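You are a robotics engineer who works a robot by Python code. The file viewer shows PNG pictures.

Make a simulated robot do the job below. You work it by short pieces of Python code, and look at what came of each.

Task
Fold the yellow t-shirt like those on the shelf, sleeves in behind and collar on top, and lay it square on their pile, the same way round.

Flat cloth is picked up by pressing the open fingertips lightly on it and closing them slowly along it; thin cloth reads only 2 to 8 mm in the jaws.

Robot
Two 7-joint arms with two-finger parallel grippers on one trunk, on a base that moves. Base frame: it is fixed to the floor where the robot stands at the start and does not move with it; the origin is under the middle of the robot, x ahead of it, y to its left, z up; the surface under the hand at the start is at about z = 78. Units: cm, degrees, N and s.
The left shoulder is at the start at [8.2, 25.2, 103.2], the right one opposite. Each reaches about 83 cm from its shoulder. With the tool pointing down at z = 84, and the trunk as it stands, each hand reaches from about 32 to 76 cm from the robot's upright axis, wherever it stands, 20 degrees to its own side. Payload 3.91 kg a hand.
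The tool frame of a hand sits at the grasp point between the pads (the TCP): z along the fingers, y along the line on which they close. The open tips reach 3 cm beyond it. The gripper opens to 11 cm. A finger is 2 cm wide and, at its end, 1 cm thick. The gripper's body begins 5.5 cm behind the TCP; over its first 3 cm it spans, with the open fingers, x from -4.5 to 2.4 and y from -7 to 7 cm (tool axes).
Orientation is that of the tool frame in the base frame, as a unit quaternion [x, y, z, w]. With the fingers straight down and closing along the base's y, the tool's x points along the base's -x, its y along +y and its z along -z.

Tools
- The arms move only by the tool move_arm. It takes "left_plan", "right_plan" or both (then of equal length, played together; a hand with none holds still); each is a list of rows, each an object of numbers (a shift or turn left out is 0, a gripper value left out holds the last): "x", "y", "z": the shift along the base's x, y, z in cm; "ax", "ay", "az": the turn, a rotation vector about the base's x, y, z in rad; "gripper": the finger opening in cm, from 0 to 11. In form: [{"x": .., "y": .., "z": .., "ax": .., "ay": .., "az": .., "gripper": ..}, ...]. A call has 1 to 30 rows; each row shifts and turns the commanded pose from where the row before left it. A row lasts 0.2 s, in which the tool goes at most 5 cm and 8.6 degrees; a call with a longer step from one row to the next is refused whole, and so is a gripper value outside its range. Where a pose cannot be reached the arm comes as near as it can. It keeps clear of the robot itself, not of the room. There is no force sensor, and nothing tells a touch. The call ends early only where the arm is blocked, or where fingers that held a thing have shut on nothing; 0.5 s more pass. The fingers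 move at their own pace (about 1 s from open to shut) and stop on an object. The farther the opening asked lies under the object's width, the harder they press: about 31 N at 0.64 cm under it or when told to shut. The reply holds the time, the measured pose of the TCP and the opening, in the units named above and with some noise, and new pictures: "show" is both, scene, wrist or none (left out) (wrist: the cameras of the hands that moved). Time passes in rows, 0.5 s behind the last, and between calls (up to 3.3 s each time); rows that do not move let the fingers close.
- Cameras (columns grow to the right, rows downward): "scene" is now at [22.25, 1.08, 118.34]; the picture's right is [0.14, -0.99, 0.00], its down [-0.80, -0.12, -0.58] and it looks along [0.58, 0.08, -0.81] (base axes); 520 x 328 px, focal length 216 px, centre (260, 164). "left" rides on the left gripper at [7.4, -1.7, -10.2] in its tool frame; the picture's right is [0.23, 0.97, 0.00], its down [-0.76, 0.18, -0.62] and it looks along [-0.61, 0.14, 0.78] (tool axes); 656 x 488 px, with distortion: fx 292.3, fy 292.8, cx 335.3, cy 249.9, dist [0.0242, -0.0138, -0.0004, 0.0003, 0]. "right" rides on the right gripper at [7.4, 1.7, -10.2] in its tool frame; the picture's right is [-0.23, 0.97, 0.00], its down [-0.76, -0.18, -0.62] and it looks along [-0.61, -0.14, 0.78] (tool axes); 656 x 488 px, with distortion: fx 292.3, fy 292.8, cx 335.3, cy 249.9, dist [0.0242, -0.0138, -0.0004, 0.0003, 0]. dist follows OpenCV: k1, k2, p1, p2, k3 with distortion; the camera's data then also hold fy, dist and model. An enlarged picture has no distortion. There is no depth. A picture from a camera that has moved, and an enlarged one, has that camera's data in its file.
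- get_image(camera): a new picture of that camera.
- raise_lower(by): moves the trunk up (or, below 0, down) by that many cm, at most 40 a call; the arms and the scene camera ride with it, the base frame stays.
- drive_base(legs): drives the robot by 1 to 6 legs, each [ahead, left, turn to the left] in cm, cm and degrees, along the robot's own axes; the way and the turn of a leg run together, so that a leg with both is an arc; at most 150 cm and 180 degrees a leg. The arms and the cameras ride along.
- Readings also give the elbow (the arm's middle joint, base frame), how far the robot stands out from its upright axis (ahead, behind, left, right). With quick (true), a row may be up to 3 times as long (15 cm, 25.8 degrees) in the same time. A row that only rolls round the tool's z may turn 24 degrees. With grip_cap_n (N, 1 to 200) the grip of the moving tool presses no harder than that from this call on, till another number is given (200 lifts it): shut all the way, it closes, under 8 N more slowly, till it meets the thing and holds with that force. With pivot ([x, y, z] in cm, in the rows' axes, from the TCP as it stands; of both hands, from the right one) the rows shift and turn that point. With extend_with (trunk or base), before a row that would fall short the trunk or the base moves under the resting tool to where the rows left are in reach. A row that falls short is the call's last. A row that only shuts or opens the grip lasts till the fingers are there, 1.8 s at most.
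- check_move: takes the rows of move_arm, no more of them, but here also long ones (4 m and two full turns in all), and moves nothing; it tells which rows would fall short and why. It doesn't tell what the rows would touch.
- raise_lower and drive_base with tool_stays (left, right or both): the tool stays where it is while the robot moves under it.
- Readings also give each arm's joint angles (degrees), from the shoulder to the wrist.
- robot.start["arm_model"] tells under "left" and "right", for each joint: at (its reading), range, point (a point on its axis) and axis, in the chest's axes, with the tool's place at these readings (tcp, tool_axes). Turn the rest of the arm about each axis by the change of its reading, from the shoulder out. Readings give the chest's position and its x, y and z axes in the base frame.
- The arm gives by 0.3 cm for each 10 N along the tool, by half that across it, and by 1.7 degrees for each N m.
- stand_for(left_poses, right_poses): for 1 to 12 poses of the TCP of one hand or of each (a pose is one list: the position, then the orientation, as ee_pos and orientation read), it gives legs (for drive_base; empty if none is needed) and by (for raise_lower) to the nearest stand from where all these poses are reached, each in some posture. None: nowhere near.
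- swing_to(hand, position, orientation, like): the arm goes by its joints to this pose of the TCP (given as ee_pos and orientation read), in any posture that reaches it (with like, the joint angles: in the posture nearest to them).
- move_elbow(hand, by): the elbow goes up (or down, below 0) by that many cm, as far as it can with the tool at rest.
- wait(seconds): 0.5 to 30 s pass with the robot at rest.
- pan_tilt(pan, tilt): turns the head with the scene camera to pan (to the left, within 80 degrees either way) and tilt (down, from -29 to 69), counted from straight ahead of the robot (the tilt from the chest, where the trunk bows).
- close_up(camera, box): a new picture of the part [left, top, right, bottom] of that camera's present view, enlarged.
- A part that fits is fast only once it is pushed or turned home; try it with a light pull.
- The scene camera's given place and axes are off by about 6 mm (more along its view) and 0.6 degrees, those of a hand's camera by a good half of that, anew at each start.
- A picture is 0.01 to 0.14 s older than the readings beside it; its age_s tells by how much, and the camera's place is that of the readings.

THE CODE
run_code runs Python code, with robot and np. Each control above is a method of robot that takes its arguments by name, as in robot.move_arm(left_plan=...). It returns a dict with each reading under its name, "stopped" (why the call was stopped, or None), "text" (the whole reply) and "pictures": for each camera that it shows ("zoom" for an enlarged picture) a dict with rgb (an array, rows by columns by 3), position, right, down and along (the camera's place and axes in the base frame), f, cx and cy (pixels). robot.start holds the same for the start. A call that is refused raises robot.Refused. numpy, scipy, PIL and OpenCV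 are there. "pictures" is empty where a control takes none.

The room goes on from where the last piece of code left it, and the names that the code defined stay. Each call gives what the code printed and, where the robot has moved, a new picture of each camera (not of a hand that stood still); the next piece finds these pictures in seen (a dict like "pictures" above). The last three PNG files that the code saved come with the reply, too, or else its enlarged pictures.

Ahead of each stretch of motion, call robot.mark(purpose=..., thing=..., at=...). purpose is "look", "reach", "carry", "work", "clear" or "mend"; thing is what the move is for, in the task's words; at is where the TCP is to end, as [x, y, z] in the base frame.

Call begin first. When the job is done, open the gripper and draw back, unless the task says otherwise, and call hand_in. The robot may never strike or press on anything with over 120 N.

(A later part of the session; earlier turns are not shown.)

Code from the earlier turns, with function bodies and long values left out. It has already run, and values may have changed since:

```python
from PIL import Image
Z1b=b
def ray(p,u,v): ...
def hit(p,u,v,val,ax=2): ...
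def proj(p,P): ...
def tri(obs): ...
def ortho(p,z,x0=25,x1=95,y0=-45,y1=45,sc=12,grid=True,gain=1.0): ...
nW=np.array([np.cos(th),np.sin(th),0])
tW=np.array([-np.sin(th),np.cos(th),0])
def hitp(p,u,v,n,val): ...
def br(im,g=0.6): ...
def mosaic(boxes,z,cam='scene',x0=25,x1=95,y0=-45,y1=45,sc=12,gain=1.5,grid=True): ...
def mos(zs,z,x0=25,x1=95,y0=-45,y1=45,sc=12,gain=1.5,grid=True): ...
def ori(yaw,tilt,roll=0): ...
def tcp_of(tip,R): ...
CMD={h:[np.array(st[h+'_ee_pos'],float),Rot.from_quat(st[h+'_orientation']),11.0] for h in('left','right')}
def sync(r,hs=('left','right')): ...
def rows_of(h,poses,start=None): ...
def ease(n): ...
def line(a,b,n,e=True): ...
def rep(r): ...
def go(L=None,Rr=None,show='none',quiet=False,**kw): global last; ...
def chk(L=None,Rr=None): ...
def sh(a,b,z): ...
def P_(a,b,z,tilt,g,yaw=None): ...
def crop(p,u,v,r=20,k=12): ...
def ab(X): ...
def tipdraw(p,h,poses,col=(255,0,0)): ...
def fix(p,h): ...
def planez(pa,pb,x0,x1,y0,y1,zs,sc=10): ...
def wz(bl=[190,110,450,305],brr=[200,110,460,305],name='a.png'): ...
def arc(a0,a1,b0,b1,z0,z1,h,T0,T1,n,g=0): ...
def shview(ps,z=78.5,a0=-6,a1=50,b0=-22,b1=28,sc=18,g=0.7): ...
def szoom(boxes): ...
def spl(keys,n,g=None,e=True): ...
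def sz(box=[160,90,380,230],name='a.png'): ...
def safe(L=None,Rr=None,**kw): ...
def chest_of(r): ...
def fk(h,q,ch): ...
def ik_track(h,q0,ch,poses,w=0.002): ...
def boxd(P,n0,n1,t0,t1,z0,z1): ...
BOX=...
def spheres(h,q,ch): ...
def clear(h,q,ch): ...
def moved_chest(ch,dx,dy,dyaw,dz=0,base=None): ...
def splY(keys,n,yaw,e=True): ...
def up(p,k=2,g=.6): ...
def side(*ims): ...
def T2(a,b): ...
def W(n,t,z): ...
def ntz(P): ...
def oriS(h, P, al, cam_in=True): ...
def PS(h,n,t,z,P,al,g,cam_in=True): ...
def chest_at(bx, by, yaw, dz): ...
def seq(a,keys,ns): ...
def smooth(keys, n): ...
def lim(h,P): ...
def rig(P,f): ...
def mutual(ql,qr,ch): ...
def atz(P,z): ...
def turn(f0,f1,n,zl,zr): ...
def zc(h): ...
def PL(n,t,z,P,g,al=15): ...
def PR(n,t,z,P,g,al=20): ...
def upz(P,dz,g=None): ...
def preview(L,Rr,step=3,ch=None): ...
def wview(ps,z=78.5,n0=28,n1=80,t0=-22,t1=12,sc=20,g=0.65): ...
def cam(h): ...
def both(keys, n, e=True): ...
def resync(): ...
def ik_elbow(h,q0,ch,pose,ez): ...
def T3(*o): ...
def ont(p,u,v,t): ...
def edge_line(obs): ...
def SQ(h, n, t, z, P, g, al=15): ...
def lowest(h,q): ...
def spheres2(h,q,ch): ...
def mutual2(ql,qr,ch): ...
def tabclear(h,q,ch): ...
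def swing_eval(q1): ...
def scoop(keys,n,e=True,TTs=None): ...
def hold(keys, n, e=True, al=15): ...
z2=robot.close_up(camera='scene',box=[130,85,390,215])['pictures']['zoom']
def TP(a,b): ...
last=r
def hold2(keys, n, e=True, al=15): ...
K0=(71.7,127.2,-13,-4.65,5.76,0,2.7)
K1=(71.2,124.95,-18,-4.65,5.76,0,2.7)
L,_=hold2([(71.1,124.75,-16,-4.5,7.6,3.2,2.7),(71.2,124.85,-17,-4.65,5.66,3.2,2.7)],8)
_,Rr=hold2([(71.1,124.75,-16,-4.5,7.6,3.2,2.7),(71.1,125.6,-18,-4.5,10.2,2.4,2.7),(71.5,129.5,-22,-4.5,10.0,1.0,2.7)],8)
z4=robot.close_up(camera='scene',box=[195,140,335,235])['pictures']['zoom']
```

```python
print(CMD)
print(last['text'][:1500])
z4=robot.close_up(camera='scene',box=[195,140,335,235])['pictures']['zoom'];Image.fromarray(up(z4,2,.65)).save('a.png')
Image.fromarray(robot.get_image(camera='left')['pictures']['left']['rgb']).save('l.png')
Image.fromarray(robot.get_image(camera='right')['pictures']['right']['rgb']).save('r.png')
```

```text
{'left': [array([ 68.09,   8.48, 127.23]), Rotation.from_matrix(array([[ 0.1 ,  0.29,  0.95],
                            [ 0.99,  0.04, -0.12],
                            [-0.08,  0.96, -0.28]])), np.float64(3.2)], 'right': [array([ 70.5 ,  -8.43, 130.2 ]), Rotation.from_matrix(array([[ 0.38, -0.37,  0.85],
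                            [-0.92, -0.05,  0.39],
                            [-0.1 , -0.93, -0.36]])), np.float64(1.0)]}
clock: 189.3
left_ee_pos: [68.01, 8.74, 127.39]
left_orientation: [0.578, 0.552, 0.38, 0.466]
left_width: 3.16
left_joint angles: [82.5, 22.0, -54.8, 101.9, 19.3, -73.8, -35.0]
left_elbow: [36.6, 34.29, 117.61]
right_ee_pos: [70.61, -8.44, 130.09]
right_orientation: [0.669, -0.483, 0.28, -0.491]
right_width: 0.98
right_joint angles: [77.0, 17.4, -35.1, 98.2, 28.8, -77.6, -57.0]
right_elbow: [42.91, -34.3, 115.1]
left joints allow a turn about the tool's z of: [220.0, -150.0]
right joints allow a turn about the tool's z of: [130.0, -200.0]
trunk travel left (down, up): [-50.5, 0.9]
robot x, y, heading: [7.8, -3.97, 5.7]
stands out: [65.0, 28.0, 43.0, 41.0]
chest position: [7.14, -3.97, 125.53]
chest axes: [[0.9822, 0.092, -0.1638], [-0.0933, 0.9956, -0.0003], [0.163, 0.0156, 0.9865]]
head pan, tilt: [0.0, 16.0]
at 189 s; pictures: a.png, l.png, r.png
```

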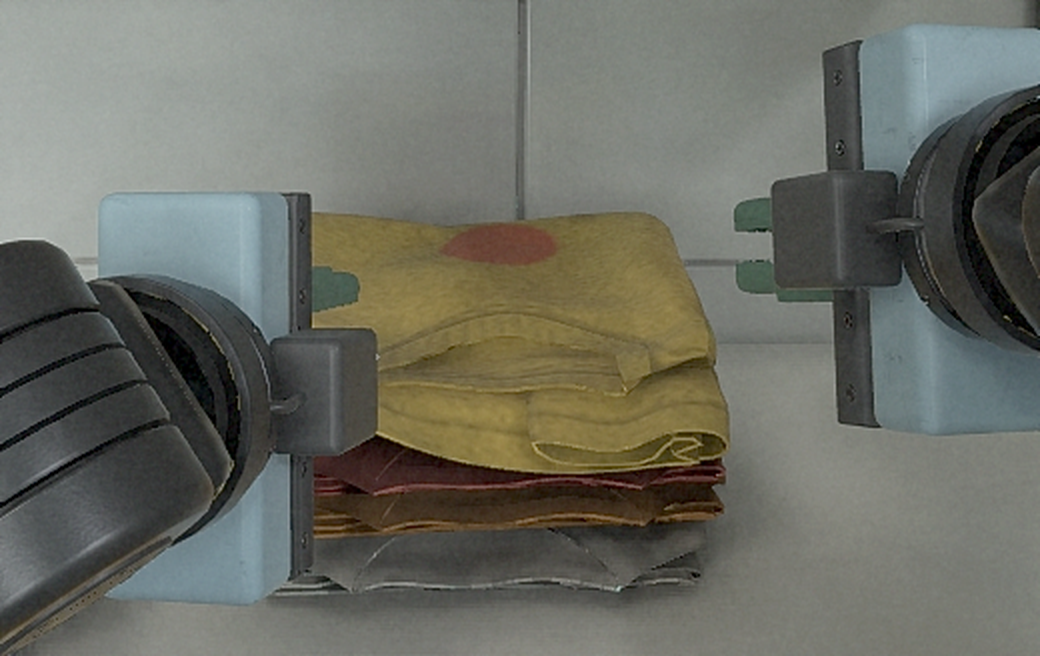

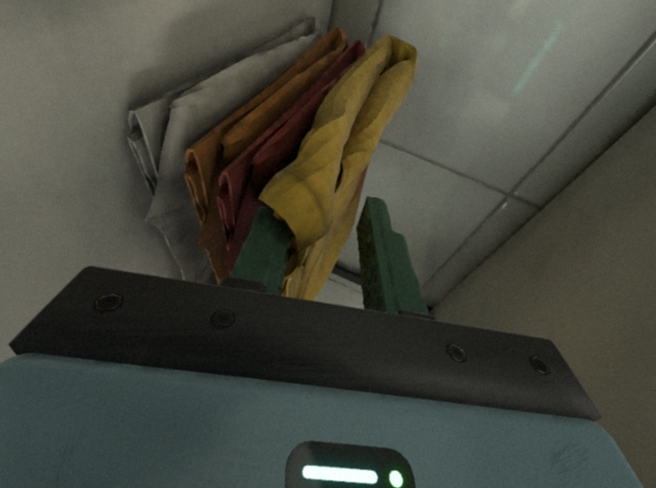

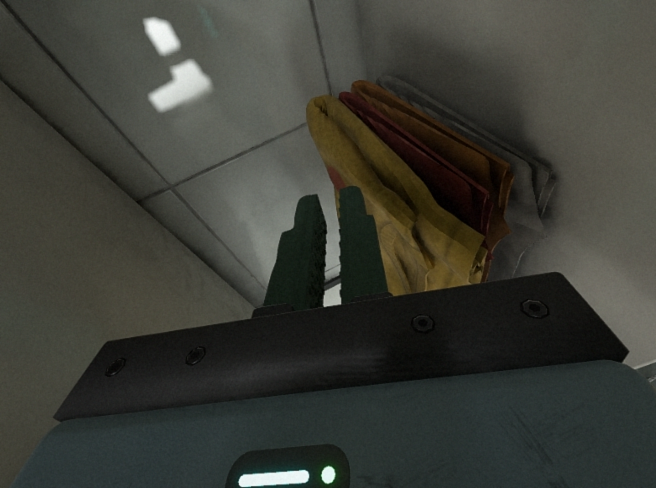

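```python
def K1(h,k):
    o=hold2([k,k],1);return o[0 if h=='left' else 1][0]
Lt=K1('left',(71.2,125.5,-17,-4.65,5.66,3.2,2.7))
Rt=K1('right',(73,127.4,-22,-4.5,5.0,1.0,2.7))
Lp=line(CMD['left'],Lt,5);Rp=line(CMD['right'],Rt,5)
print(Lt[0],Rt[0],ntz(Lt[0]),ntz(Rt[0]))
preview(Lp,Rp,2)
Rt2=K1('right',(73,126,-22,-4.5,5.0,1.0,2.7))
preview([Lt]*2,line(Rt,Rt2,2),1)
```

```text
[ 68.09   8.48 127.88] [ 71.26  -3.34 128.1 ] [ 68.6    1.67 127.88] [ 70.58 -10.4  128.1 ]
0 [ 83.  22. -55. 102.  19. -74. -35.] 0.0 3.5 shelf 8 | [ 77.  17. -36.  98.  28. -78. -57.] 0.0 5.6 upper 8 | 11.4
2 [ 83.  22. -55. 101.  20. -74. -35.] 0.0 3.9 shelf 8 | [ 77.  14. -38.  95.  25. -76. -55.] 0.0 5.9 shelf 7 | 8.8
4 [ 83.  21. -55. 101.  20. -74. -35.] 0.0 4.1 shelf 8 | [ 77.  12. -39.  93.  23. -75. -54.] 0.0 5.1 shelf 7 | 7.0
0 [ 83.  21. -55. 101.  20. -74. -35.] 0.0 4.1 shelf 8 | [ 76.  12. -39.  94.  23. -74. -54.] 0.0 4.4 shelf 7 | 6.9
1 [ 83.  21. -55. 101.  20. -74. -35.] 0.0 4.1 shelf 8 | [ 75.  12. -40.  94.  22. -74. -54.] 0.0 3.7 shelf 7 | 6.9
at 189 s; pictures: none, as the robot has not moved
```

```python
robot.mark(purpose='clear',thing='yellow t-shirt: steady it to draw the left finger out',at=[float(x) for x in Rt[0]])
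safe(Lp,Rp)
a,b=wz([200,60,480,310],[230,60,510,310],'b.png')
z4=robot.close_up(camera='scene',box=[195,140,335,235])['pictures']['zoom'];Image.fromarray(up(z4,2,.65)).save('a.png')
```

```text
left pos [68.12, 8.51, 127.86] err [ 0.03  0.03 -0.02] roterr [-0.1 -0.1 -0.1] w 3.22 elb [36.79, 34.12, 117.89] q [83.1, 21.7, -54.6, 101.4, 20.1, -73.9, -35.3]
right pos [71.42, -3.31, 128.03] err [ 0.16  0.03 -0.07] roterr [ 0.1 -0.1 -0.1] w 0.98 elb [43.21, -30.69, 114.81] q [77.1, 11.5, -39.3, 93.1, 23.1, -74.7, -54.4]
stopped None t 190.8 base [7.8, -3.97, 5.7] chest [7.19, -3.99, 125.52]
at 191 s; pictures: scene, right, left, b.png, a.png
```

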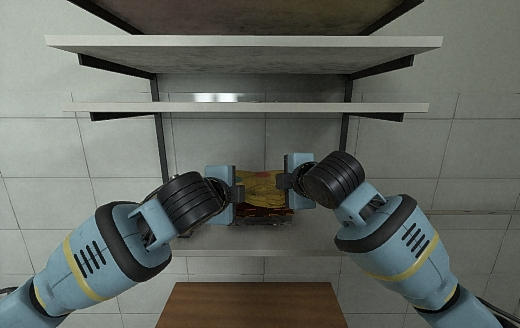

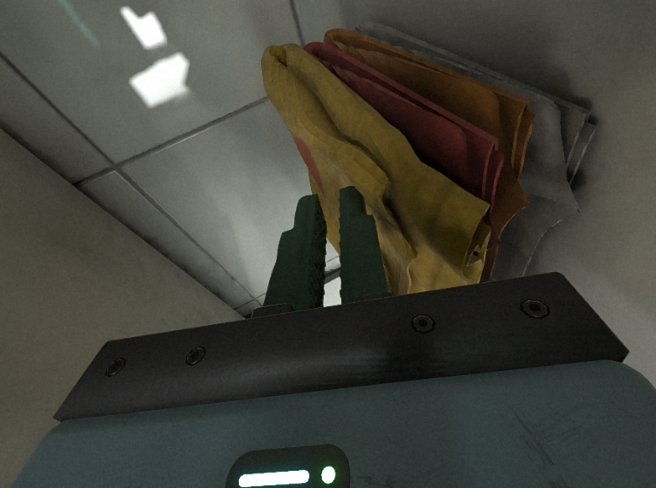

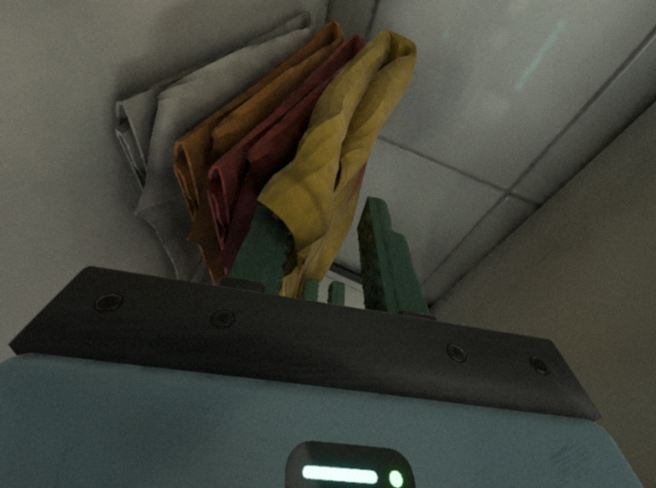

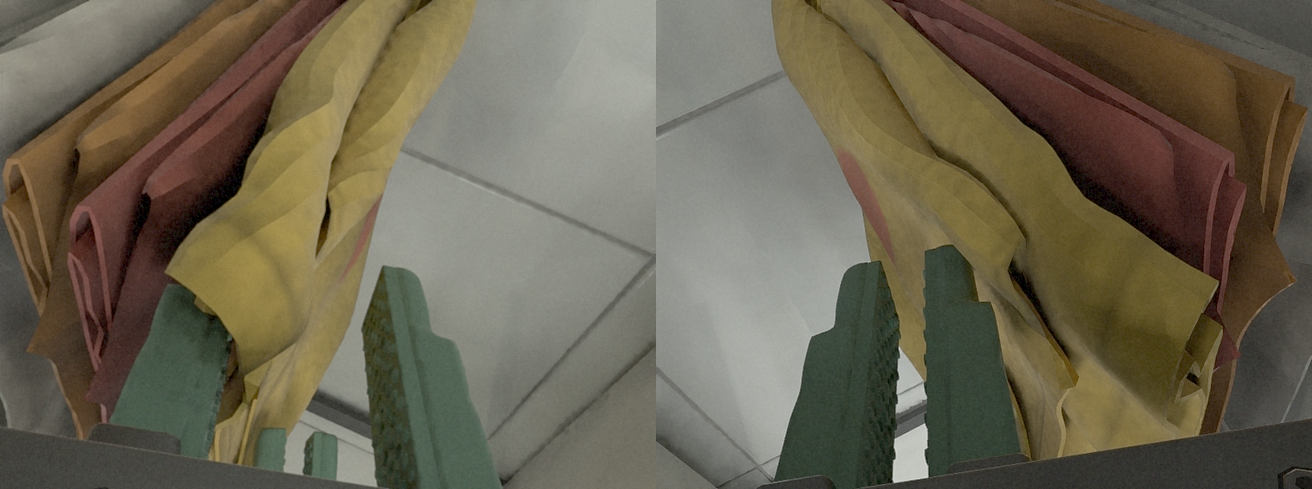

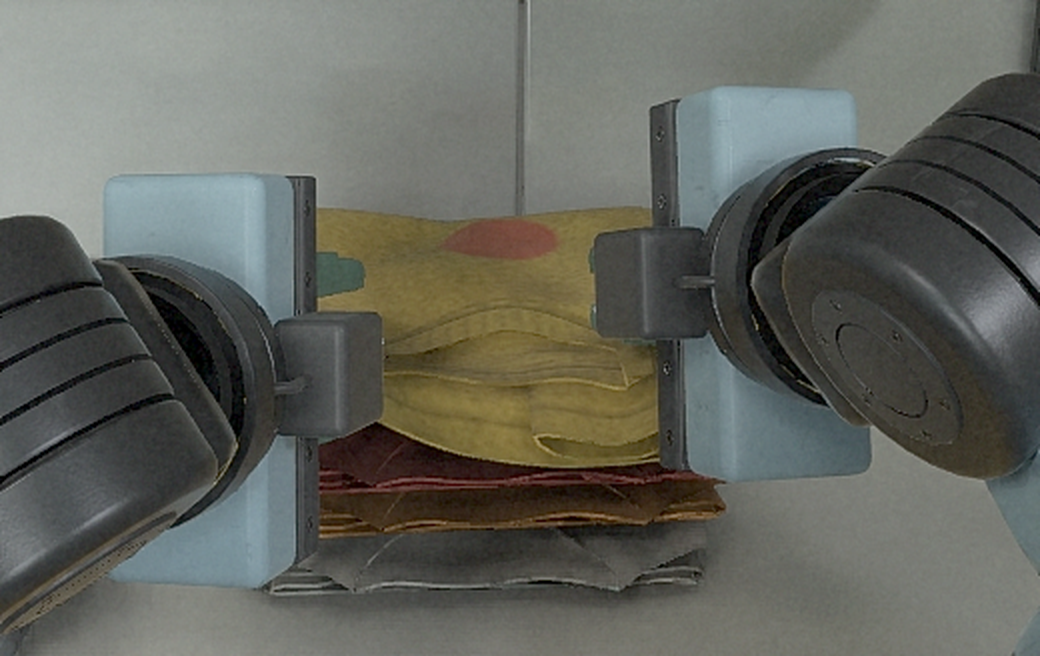

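```python
Rt2=K1('right',(73,126.1,-22,-4.5,5.0,1.0,2.7))
robot.mark(purpose='work',thing='yellow t-shirt: hold it down lightly',at=[float(x) for x in Rt2[0]])
safe(None,line(CMD['right'],Rt2,3))
a,b=wz([200,60,480,310],[230,60,510,310],'b.png')
```

```text
left pos [68.1, 8.51, 127.89] err [0.01 0.03 0.01] roterr [-0.1 -0.1 -0.1] w 3.22 elb [36.82, 34.21, 117.9] q [83.1, 21.7, -54.5, 101.5, 20.1, -73.9, -35.3]
right pos [71.36, -3.38, 126.82] err [ 0.1  -0.04  0.02] roterr [ 0.2 -0.2 -0.1] w 0.95 elb [42.9, -31.0, 113.89] q [75.5, 12.0, -39.6, 93.9, 22.3, -73.7, -53.9]
stopped None t 191.7 base [7.8, -3.97, 5.7] chest [7.17, -4.01, 125.53]
at 192 s; pictures: scene, right, b.png
```

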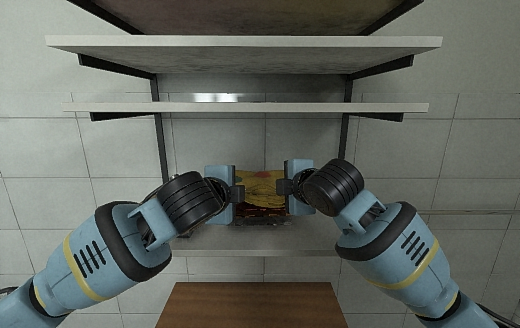

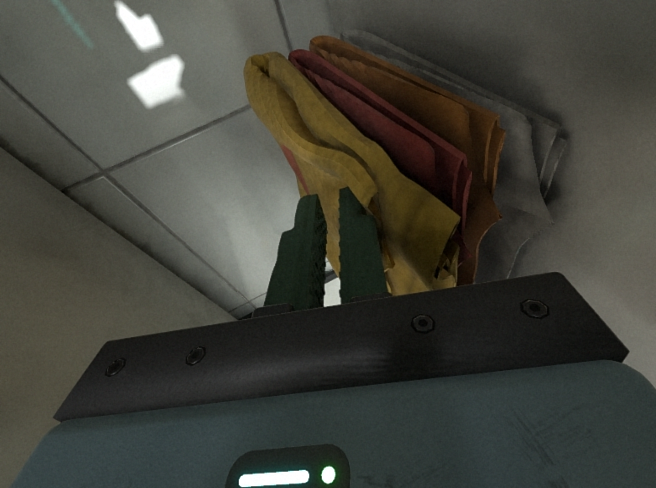

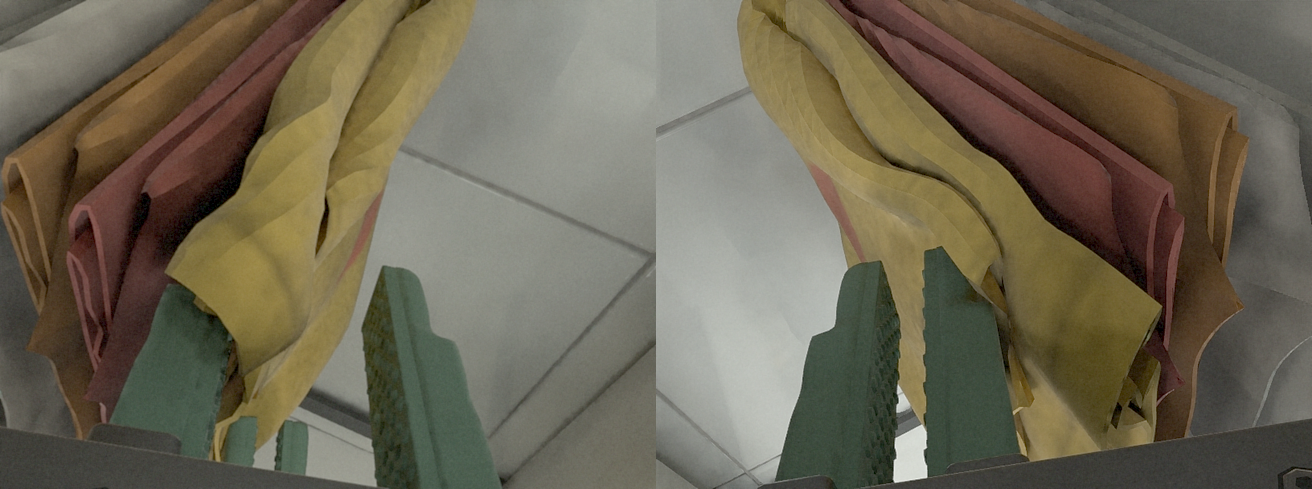

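```python
d=(-2.4*nW+6.2*tW)
L0=[np.array(CMD['left'][0]),CMD['left'][1],CMD['left'][2]]
Lm=(L0[0]+d*0.5,L0[1],3.2);Le=(L0[0]+d,L0[1],3.2)
Rt3=K1('right',(73,125.95,-22,-4.5,5.0,1.0,2.7))
print(BOX)
preview(line(L0,Le,4),[Rt3]*4,1)
robot.mark(purpose='clear',thing='yellow t-shirt: slide the left finger out',at=[float(x) for x in Le[0]])
safe([tuple(L0)]+line(L0,Lm,6),[Rt3]*7)
a,b=wz([200,60,480,310],[230,60,510,310],'b.png')
z4=robot.close_up(camera='scene',box=[195,140,335,235])['pictures']['zoom'];Image.fromarray(up(z4,2,.65)).save('a.png')
```

```text
{'shelf': (60, 95, -38, 34, 115.8, 118.2), 'upper': (60, 95, -38, 34, 147, 149.5), 'brL': (63, 95, 29, 32, 113, 116), 'brR': (63, 95, -36, -32, 113, 116)}
0 [ 83.  24. -54. 103.  21. -74. -35.] 0.0 4.2 shelf 8 | [ 75.  12. -40.  94.  22. -74. -54.] 0.0 3.6 shelf 7 | 8.2
1 [ 82.  27. -53. 107.  22. -75. -36.] 0.0 4.4 shelf 8 | [ 75.  12. -40.  94.  22. -74. -54.] 0.0 3.6 shelf 7 | 10.2
2 [ 81.  30. -52. 109.  24. -74. -36.] 0.0 4.6 shelf 8 | [ 75.  12. -40.  94.  22. -74. -54.] 0.0 3.6 shelf 7 | 12.2
3 [ 80.  32. -51. 111.  25. -74. -36.] 0.0 4.8 shelf 8 | [ 75.  12. -40.  94.  22. -74. -54.] 0.0 3.6 shelf 7 | 13.5
left pos [66.61, 11.53, 127.81] err [ 0.02  0.09 -0.07] roterr [-0.2  0.1 -0.2] w 3.22 elb [35.29, 36.91, 117.39] q [81.5, 26.8, -52.7, 106.5, 22.4, -74.2, -36.0]
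right pos [71.41, -3.39, 126.68] err [ 0.15 -0.05  0.03] roterr [ 0.2 -0.3  0.1] w 0.9 elb [42.91, -31.08, 113.79] q [75.3, 12.1, -39.7, 93.9, 22.2, -73.4, -54.0]
stopped None t 193.5 base [7.8, -3.97, 5.7] chest [7.15, -4.0, 125.53]
at 194 s; pictures: scene, left, b.png, a.png
```

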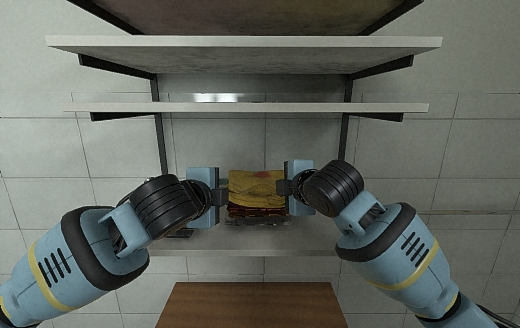

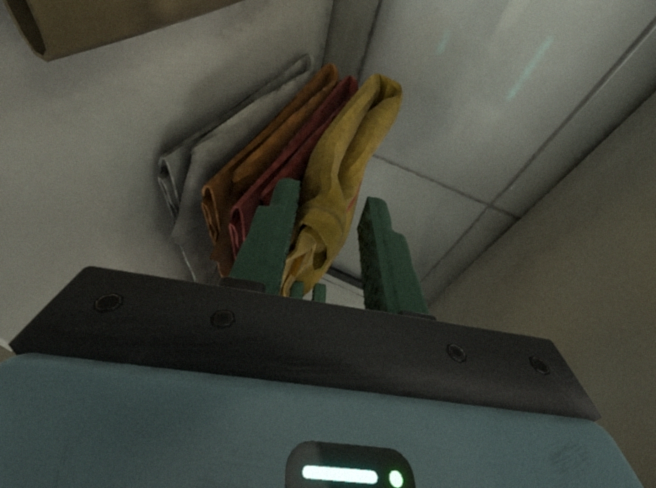

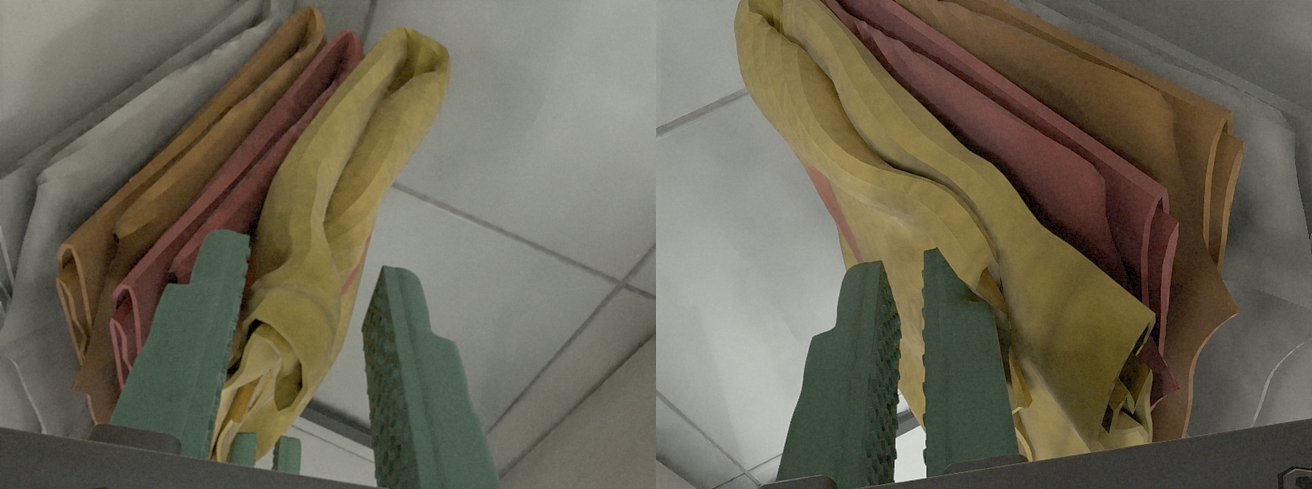

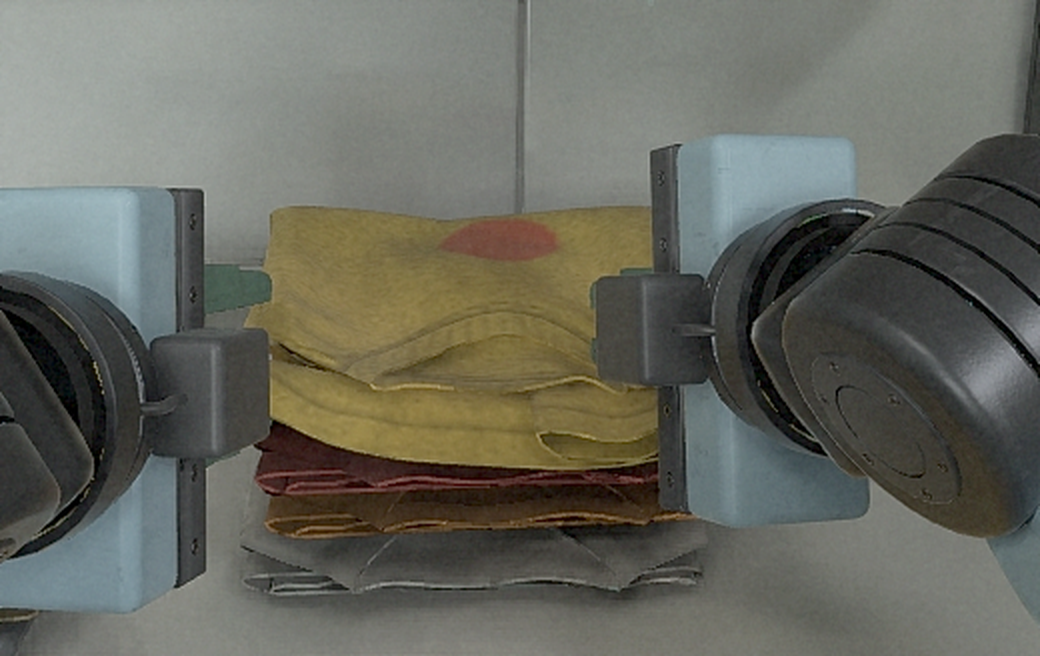

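```python
Le2=(L0[0]+(-4.5*nW+7.0*tW)+np.array([0,0,.5]),L0[1],3.2)
Lp=line(CMD['left'],Le2,5)
Ru=K1('right',(72.5,129.5,-22,-4.5,5.3,1.0,2.7))
Rp=[Rt3]*4+line(Rt3,Ru,4)
Lp=Lp+[Le2]*3
preview(Lp,Rp,2)
safe(Lp,Rp)
a,b=wz([200,60,480,310],[230,60,510,310],'b.png')
z4=robot.close_up(camera='scene',box=[195,140,335,235])['pictures']['zoom'];Image.fromarray(up(z4,2,.65)).save('a.png')
```

```text
0 [ 81.  28. -52. 108.  23. -75. -36.] 0.0 4.6 shelf 8 | [ 75.  12. -40.  94.  22. -74. -54.] 0.0 3.6 shelf 7 | 10.8
2 [ 80.  31. -51. 112.  25. -76. -36.] 0.0 5.5 shelf 8 | [ 75.  12. -40.  94.  22. -74. -54.] 0.0 3.6 shelf 7 | 13.0
4 [ 80.  34. -50. 116.  26. -77. -36.] 0.0 6.3 shelf 8 | [ 76.  12. -40.  94.  23. -74. -54.] 0.0 4.3 shelf 7 | 14.8
6 [ 80.  34. -50. 116.  26. -77. -36.] 0.0 6.3 shelf 8 | [ 79.  12. -39.  94.  24. -77. -55.] 0.0 5.9 upper 8 | 15.0
7 [ 80.  34. -50. 116.  26. -77. -36.] 0.0 6.3 shelf 8 | [ 79.  11. -38.  94.  25. -77. -55.] 0.0 5.3 upper 8 | 15.1
left pos [62.97, 15.05, 128.38] err [0.05 0.06 0.  ] roterr [-0.1 -0.1 -0.1] w 3.22 elb [32.9, 40.59, 117.21] q [79.6, 34.2, -49.5, 115.7, 26.2, -76.7, -35.7]
right pos [70.88, -3.66, 130.11] err [ 0.07  0.02 -0.09] roterr [ 0.2  0.  -0.1] w 0.98 elb [43.61, -30.72, 116.0] q [79.3, 11.5, -38.5, 93.5, 24.6, -77.1, -54.5]
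stopped None t 196.2 base [7.8, -3.97, 5.7] chest [7.19, -4.0, 125.51]
at 196 s; pictures: scene, right, left, b.png, a.png
```

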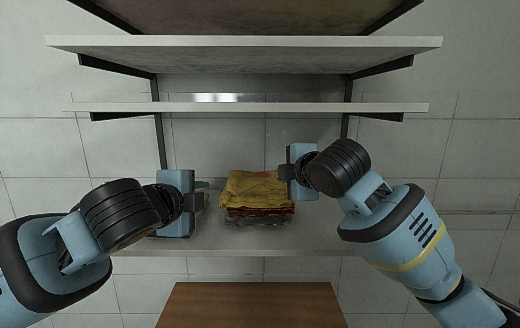

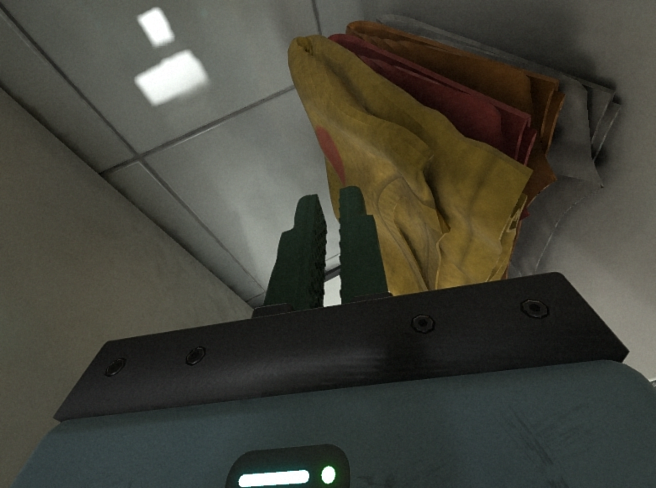

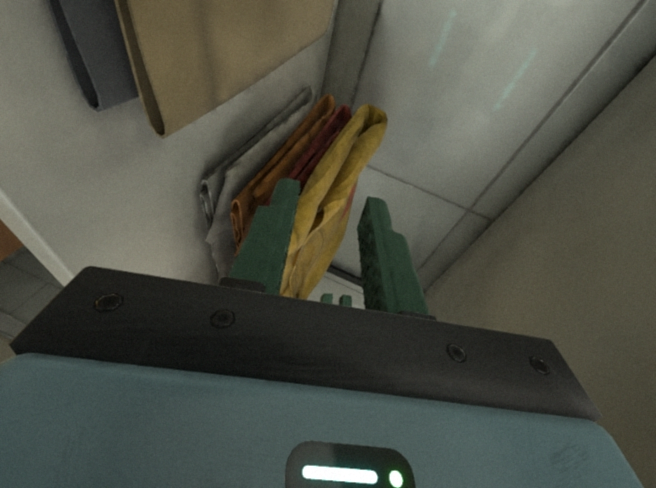

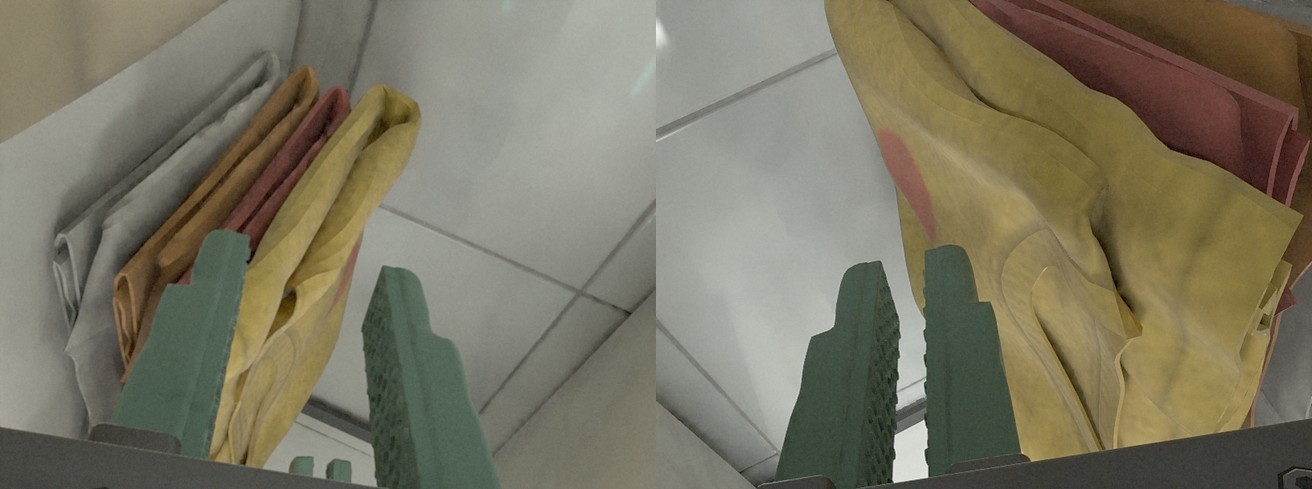

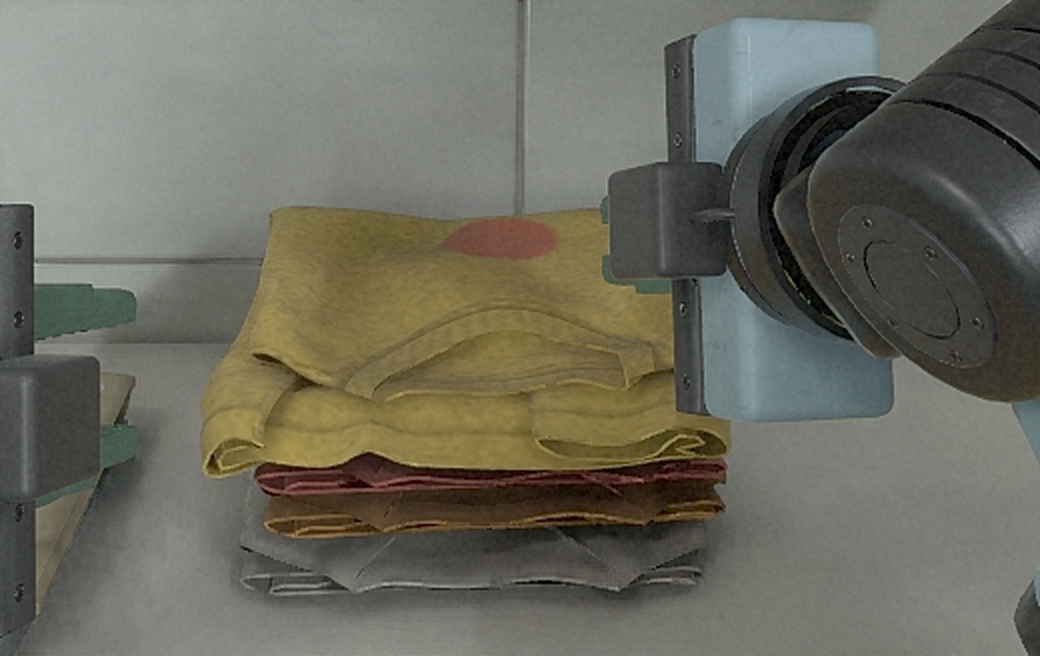

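```python
zl=robot.close_up(camera='left',box=[190,70,410,310])['pictures']['zoom']
zr=robot.close_up(camera='right',box=[270,0,630,300])['pictures']['zoom']
print(zl['rgb'].shape,zr['rgb'].shape,z4['rgb'].shape)
Image.fromarray(up(zl,2,.65)).save('l.png');Image.fromarray(up(zr,2,.65)).save('r.png')
z5=robot.close_up(camera='scene',box=[212,160,302,232])['pictures']['zoom'];print(z5['rgb'].shape);Image.fromarray(up(z5,2,.6)).save('a.png')
```

```text
(489, 656, 3) (489, 656, 3) (328, 520, 3)
(328, 520, 3)
at 196 s; pictures: l.png, r.png, a.png
```

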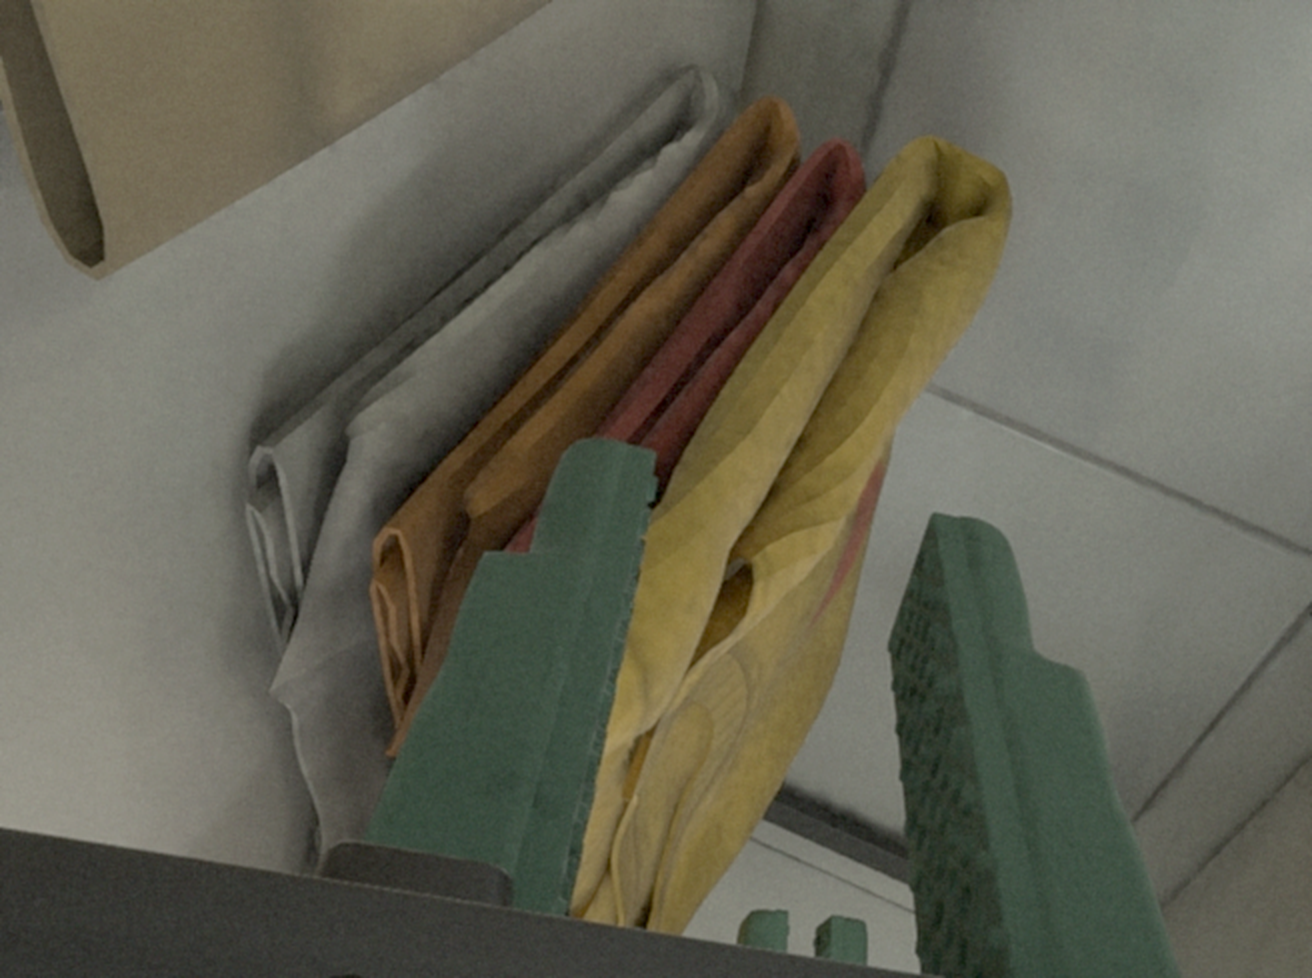

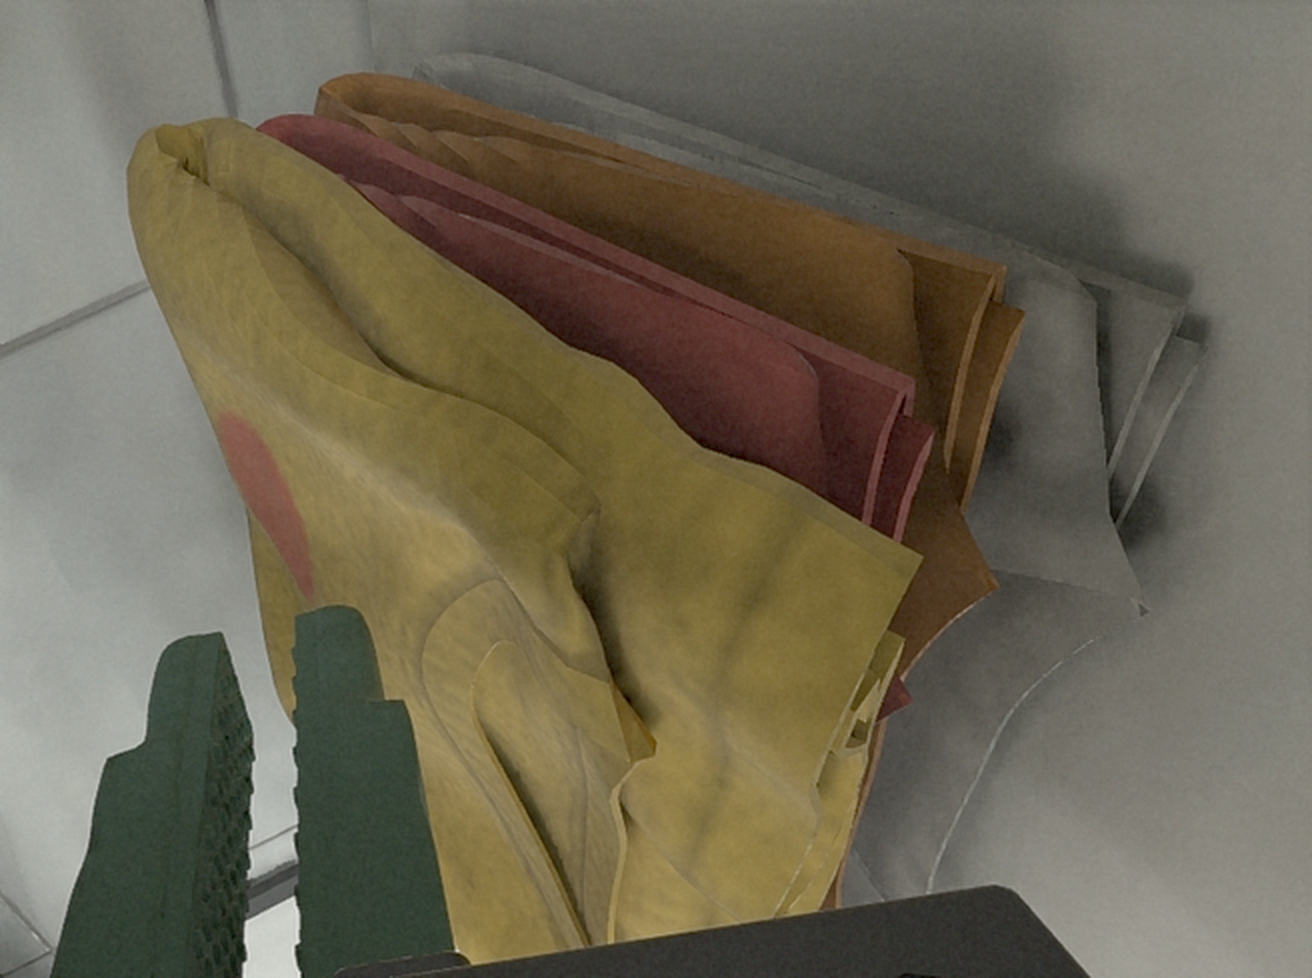

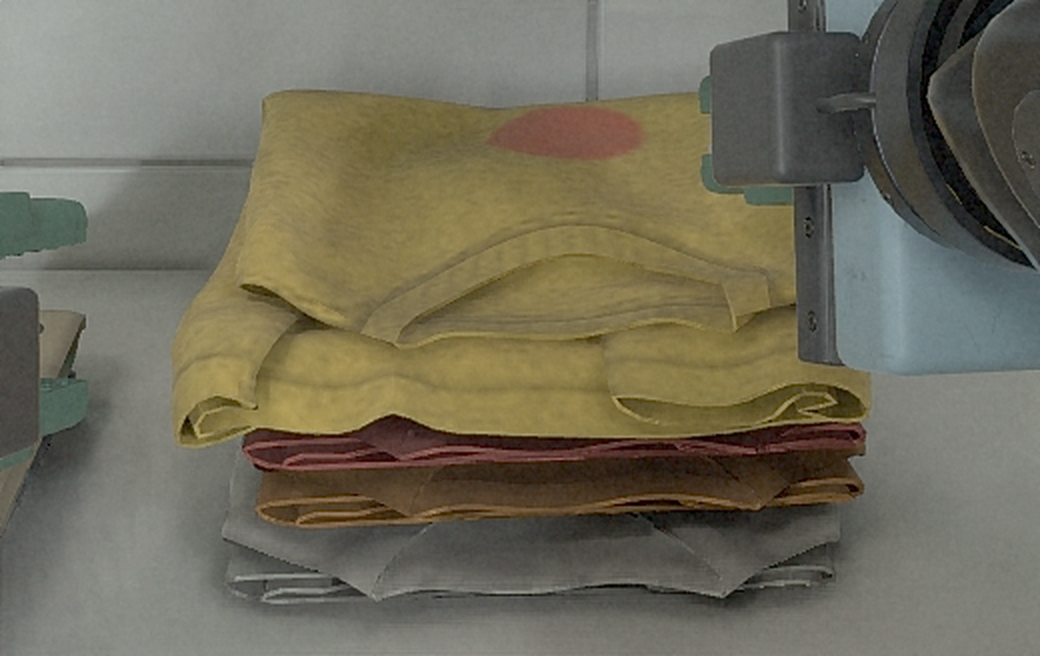

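```python
h2=lambda p,u,v:(p,u/2,v/2)
print('Y back-left top',T3(h2(z5,265,95),h2(zl,1003,180)))
print('Y back-right top',T3(h2(z4,655,214),h2(zr,140,145)))
print('Y front-right',T3(h2(z5,872,405),h2(zr,920,555)))
print('R front-right',T3(h2(z5,866,428),h2(zr,912,385)))
print('O front-right',T3(h2(z5,864,485),h2(zr,1004,268)))
print('O front-left',T3(h2(z5,258,505),h2(zl,388,532)))
print('G front-left',T3(h2(z5,228,582),h2(zl,260,450)))
print('Y shoulder left',T3(h2(z5,240,287),h2(zl,742,562)))
print('Y collar right tip',T3(h2(z5,736,330),h2(zr,655,748)))
for nn in (67,67.5): print('Y front-left',ntz(hitp(z5,175/2,425/2,nW,nn)),'R front-left',ntz(hitp(z5,244/2,448/2,nW,nn)))
for t in (3,3.5,4): print('left side t',t,'red back',ont(zl,848/2,148/2,t),'orange',ont(zl,778/2,102/2,t),'grey',ont(zl,700/2,70/2,t),'yellow',ont(zl,965/2,152/2,t))
for t in (-13,-13.5,-14): print('right side t',t,'red back',ont(zr,275/2,120/2,t),'orange',ont(zr,330/2,80/2,t),'yellow',ont(zr,170/2,125/2,t))
```

```text
Y back-left top (array([ 86.22,   4.79, 126.92]), array([0.04, 0.04]))
Y back-right top (array([ 84.88, -12.95, 126.42]), array([0.64, 0.64]))
Y front-right (array([ 66.85, -13.7 , 124.38]), array([0.08, 0.08]))
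R front-right (array([ 68.57, -13.89, 122.84]), array([0.07, 0.07]))
O front-right (array([ 69.35, -14.  , 120.76]), array([0.03, 0.03]))
O front-left (array([ 68.89,   2.95, 120.46]), array([0.02, 0.02]))
G front-left (array([ 68.61,   3.82, 118.27]), array([0.07, 0.07]))
Y shoulder left (array([ 71.11,   3.53, 126.06]), array([0.02, 0.02]))
Y collar right tip (array([ 68.27, -10.22, 125.8 ]), array([0.16, 0.16]))
Y front-left [ 67.     4.75 123.87] R front-left [ 67.     2.96 123.19]
Y front-left [ 67.5    4.85 123.61] R front-left [ 67.5    3.04 122.93]
left side t 3 red back [ 88.44   3.   122.51] orange [ 89.35   3.   120.06] grey [ 89.28   3.   117.69] yellow [ 91.06   3.   125.32]
left side t 3.5 red back [ 87.36   3.5  122.72] orange [ 88.23   3.5  120.36] grey [ 88.17   3.5  118.06] yellow [ 89.89   3.5  125.44]
left side t 4 red back [ 86.28   4.   122.94] orange [ 87.12   4.   120.65] grey [ 87.06   4.   118.44] yellow [ 88.72   4.   125.56]
right side t -13 red back [ 82.81 -13.   123.54] orange [ 83.45 -13.   121.98] yellow [ 84.63 -13.   125.1 ]
right side t -13.5 red back [ 81.53 -13.5  124.05] orange [ 82.13 -13.5  122.59] yellow [ 83.23 -13.5  125.51]
right side t -14 red back [ 80.24 -14.   124.55] orange [ 80.8  -14.   123.19] yellow [ 81.82 -14.   125.91]
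at 196 s; pictures: none, as the robot has not moved
```

```python
def outp(h,dn,dt,dz,g,N=12):
    p0,R0,g0=np.array(CMD[h][0]),CMD[h][1],float(CMD[h][2]);ts=ease(N);P=[]
    for x in ts:
        k=np.clip((x-.55)/.45,0,1)
        P.append((p0+x*(dn*nW+dt*tW)+np.array([0,0,dz*min(1,2*x)]),R0,g0+(g-g0)*k))
    return P
Lp=outp('left',-15,6,2,8);Rp=outp('right',-20,-12,0.5,8)
preview(Lp,Rp,2)
print(ntz(Lp[-1][0]),ntz(Rp[-1][0]))
print(robot.check_move(left_plan=rows_of('left',Lp),right_plan=rows_of('right',Rp))['text'])
```

```text
0 [ 80.  35. -49. 117.  26. -78. -35.] 0.0 6.8 shelf 8 | [ 79.  13. -38.  96.  25. -79. -54.] 0.0 5.2 upper 8 | 15.7
2 [ 80.  37. -48. 122.  28. -81. -34.] 0.0 8.5 upper 7 | [ 77.  16. -37. 104.  26. -83. -53.] 0.0 5.1 upper 8 | 18.1
4 [ 80.  40. -46. 128.  31. -84. -33.] 0.0 9.6 upper 7 | [ 75.  20. -34. 114.  29. -89. -51.] 0.0 5.8 upper 8 | 21.4
6 [ 79.  43. -43. 134.  34. -88. -31.] 0.0 11.7 upper 7 | [ 72.  24. -31. 124.  32. -94. -49.] 0.0 8.3 upper 8 | 25.2
8 [ 79.  47. -41. 140.  37. -90. -29.] 0.0 14.2 upper 7 | [ 70.  28. -26. 133.  37. -99. -47.] 0.0 11.4 upper 8 | 28.8
10 [ 79.  49. -39. 143.  40. -92. -28.] 0.6 15.4 upper 7 | [  69.   31.  -23.  138.   40. -102.  -45.] 0.0 13.9 upper 8 | 31.3
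11 [ 79.  49. -38. 143.  42. -92. -28.] 1.1 15.4 upper 7 | [  68.   32.  -21.  140.   42. -103.  -45.] 0.0 14.6 upper 8 | 32.0
[ 49.1   14.67 130.38] [ 50.09 -22.7  130.7 ]
left hand would fall short: row 12 (row 12: joint 4 at its end (1 is at the shoulder); short by 0.8 cm and 0.0 degrees; the last pose is in reach with the trunk moved by -10.0 cm; with extend_with the robot looks for a place from which the rows are in reach)
at 196 s; pictures: scene
```

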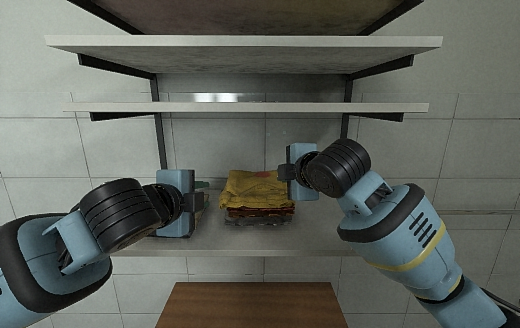

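```python
Lp=outp('left',-12.5,6,2,8);Rp=outp('right',-19,-12,0.5,8)
robot.mark(purpose='clear',thing='yellow t-shirt on the pile',at=[float(x) for x in Rp[-1][0]])
safe(Lp,Rp)
robot.wait(seconds=1.5)
z6=robot.close_up(camera='scene',box=[200,150,315,235])['pictures']['zoom'];Image.fromarray(up(z6,2,.6)).save('a.png')
z7=robot.close_up(camera='scene',box=[110,120,400,270])['pictures']['zoom'];Image.fromarray(up(z7,2,.7)).save('b.png')
```

```text
left pos [49.95, 19.82, 130.34] err [ 0.07  0.1  -0.04] roterr [ 0.  -0.  -0.3] w 7.98 elb [26.6, 47.39, 118.7] q [77.2, 49.8, -39.1, 140.9, 38.7, -88.0, -29.7]
right pos [53.23, -17.53, 130.58] err [ 0.14 -0.02 -0.12] roterr [ 0.1 -0.  -0. ] w 8.04 elb [38.99, -42.89, 112.5] q [67.9, 31.7, -21.9, 138.0, 40.9, -101.0, -46.0]
stopped None t 199.1 base [7.8, -3.97, 5.7] chest [7.17, -4.01, 125.52]
at 201 s; pictures: scene, right, left, a.png, b.png
```

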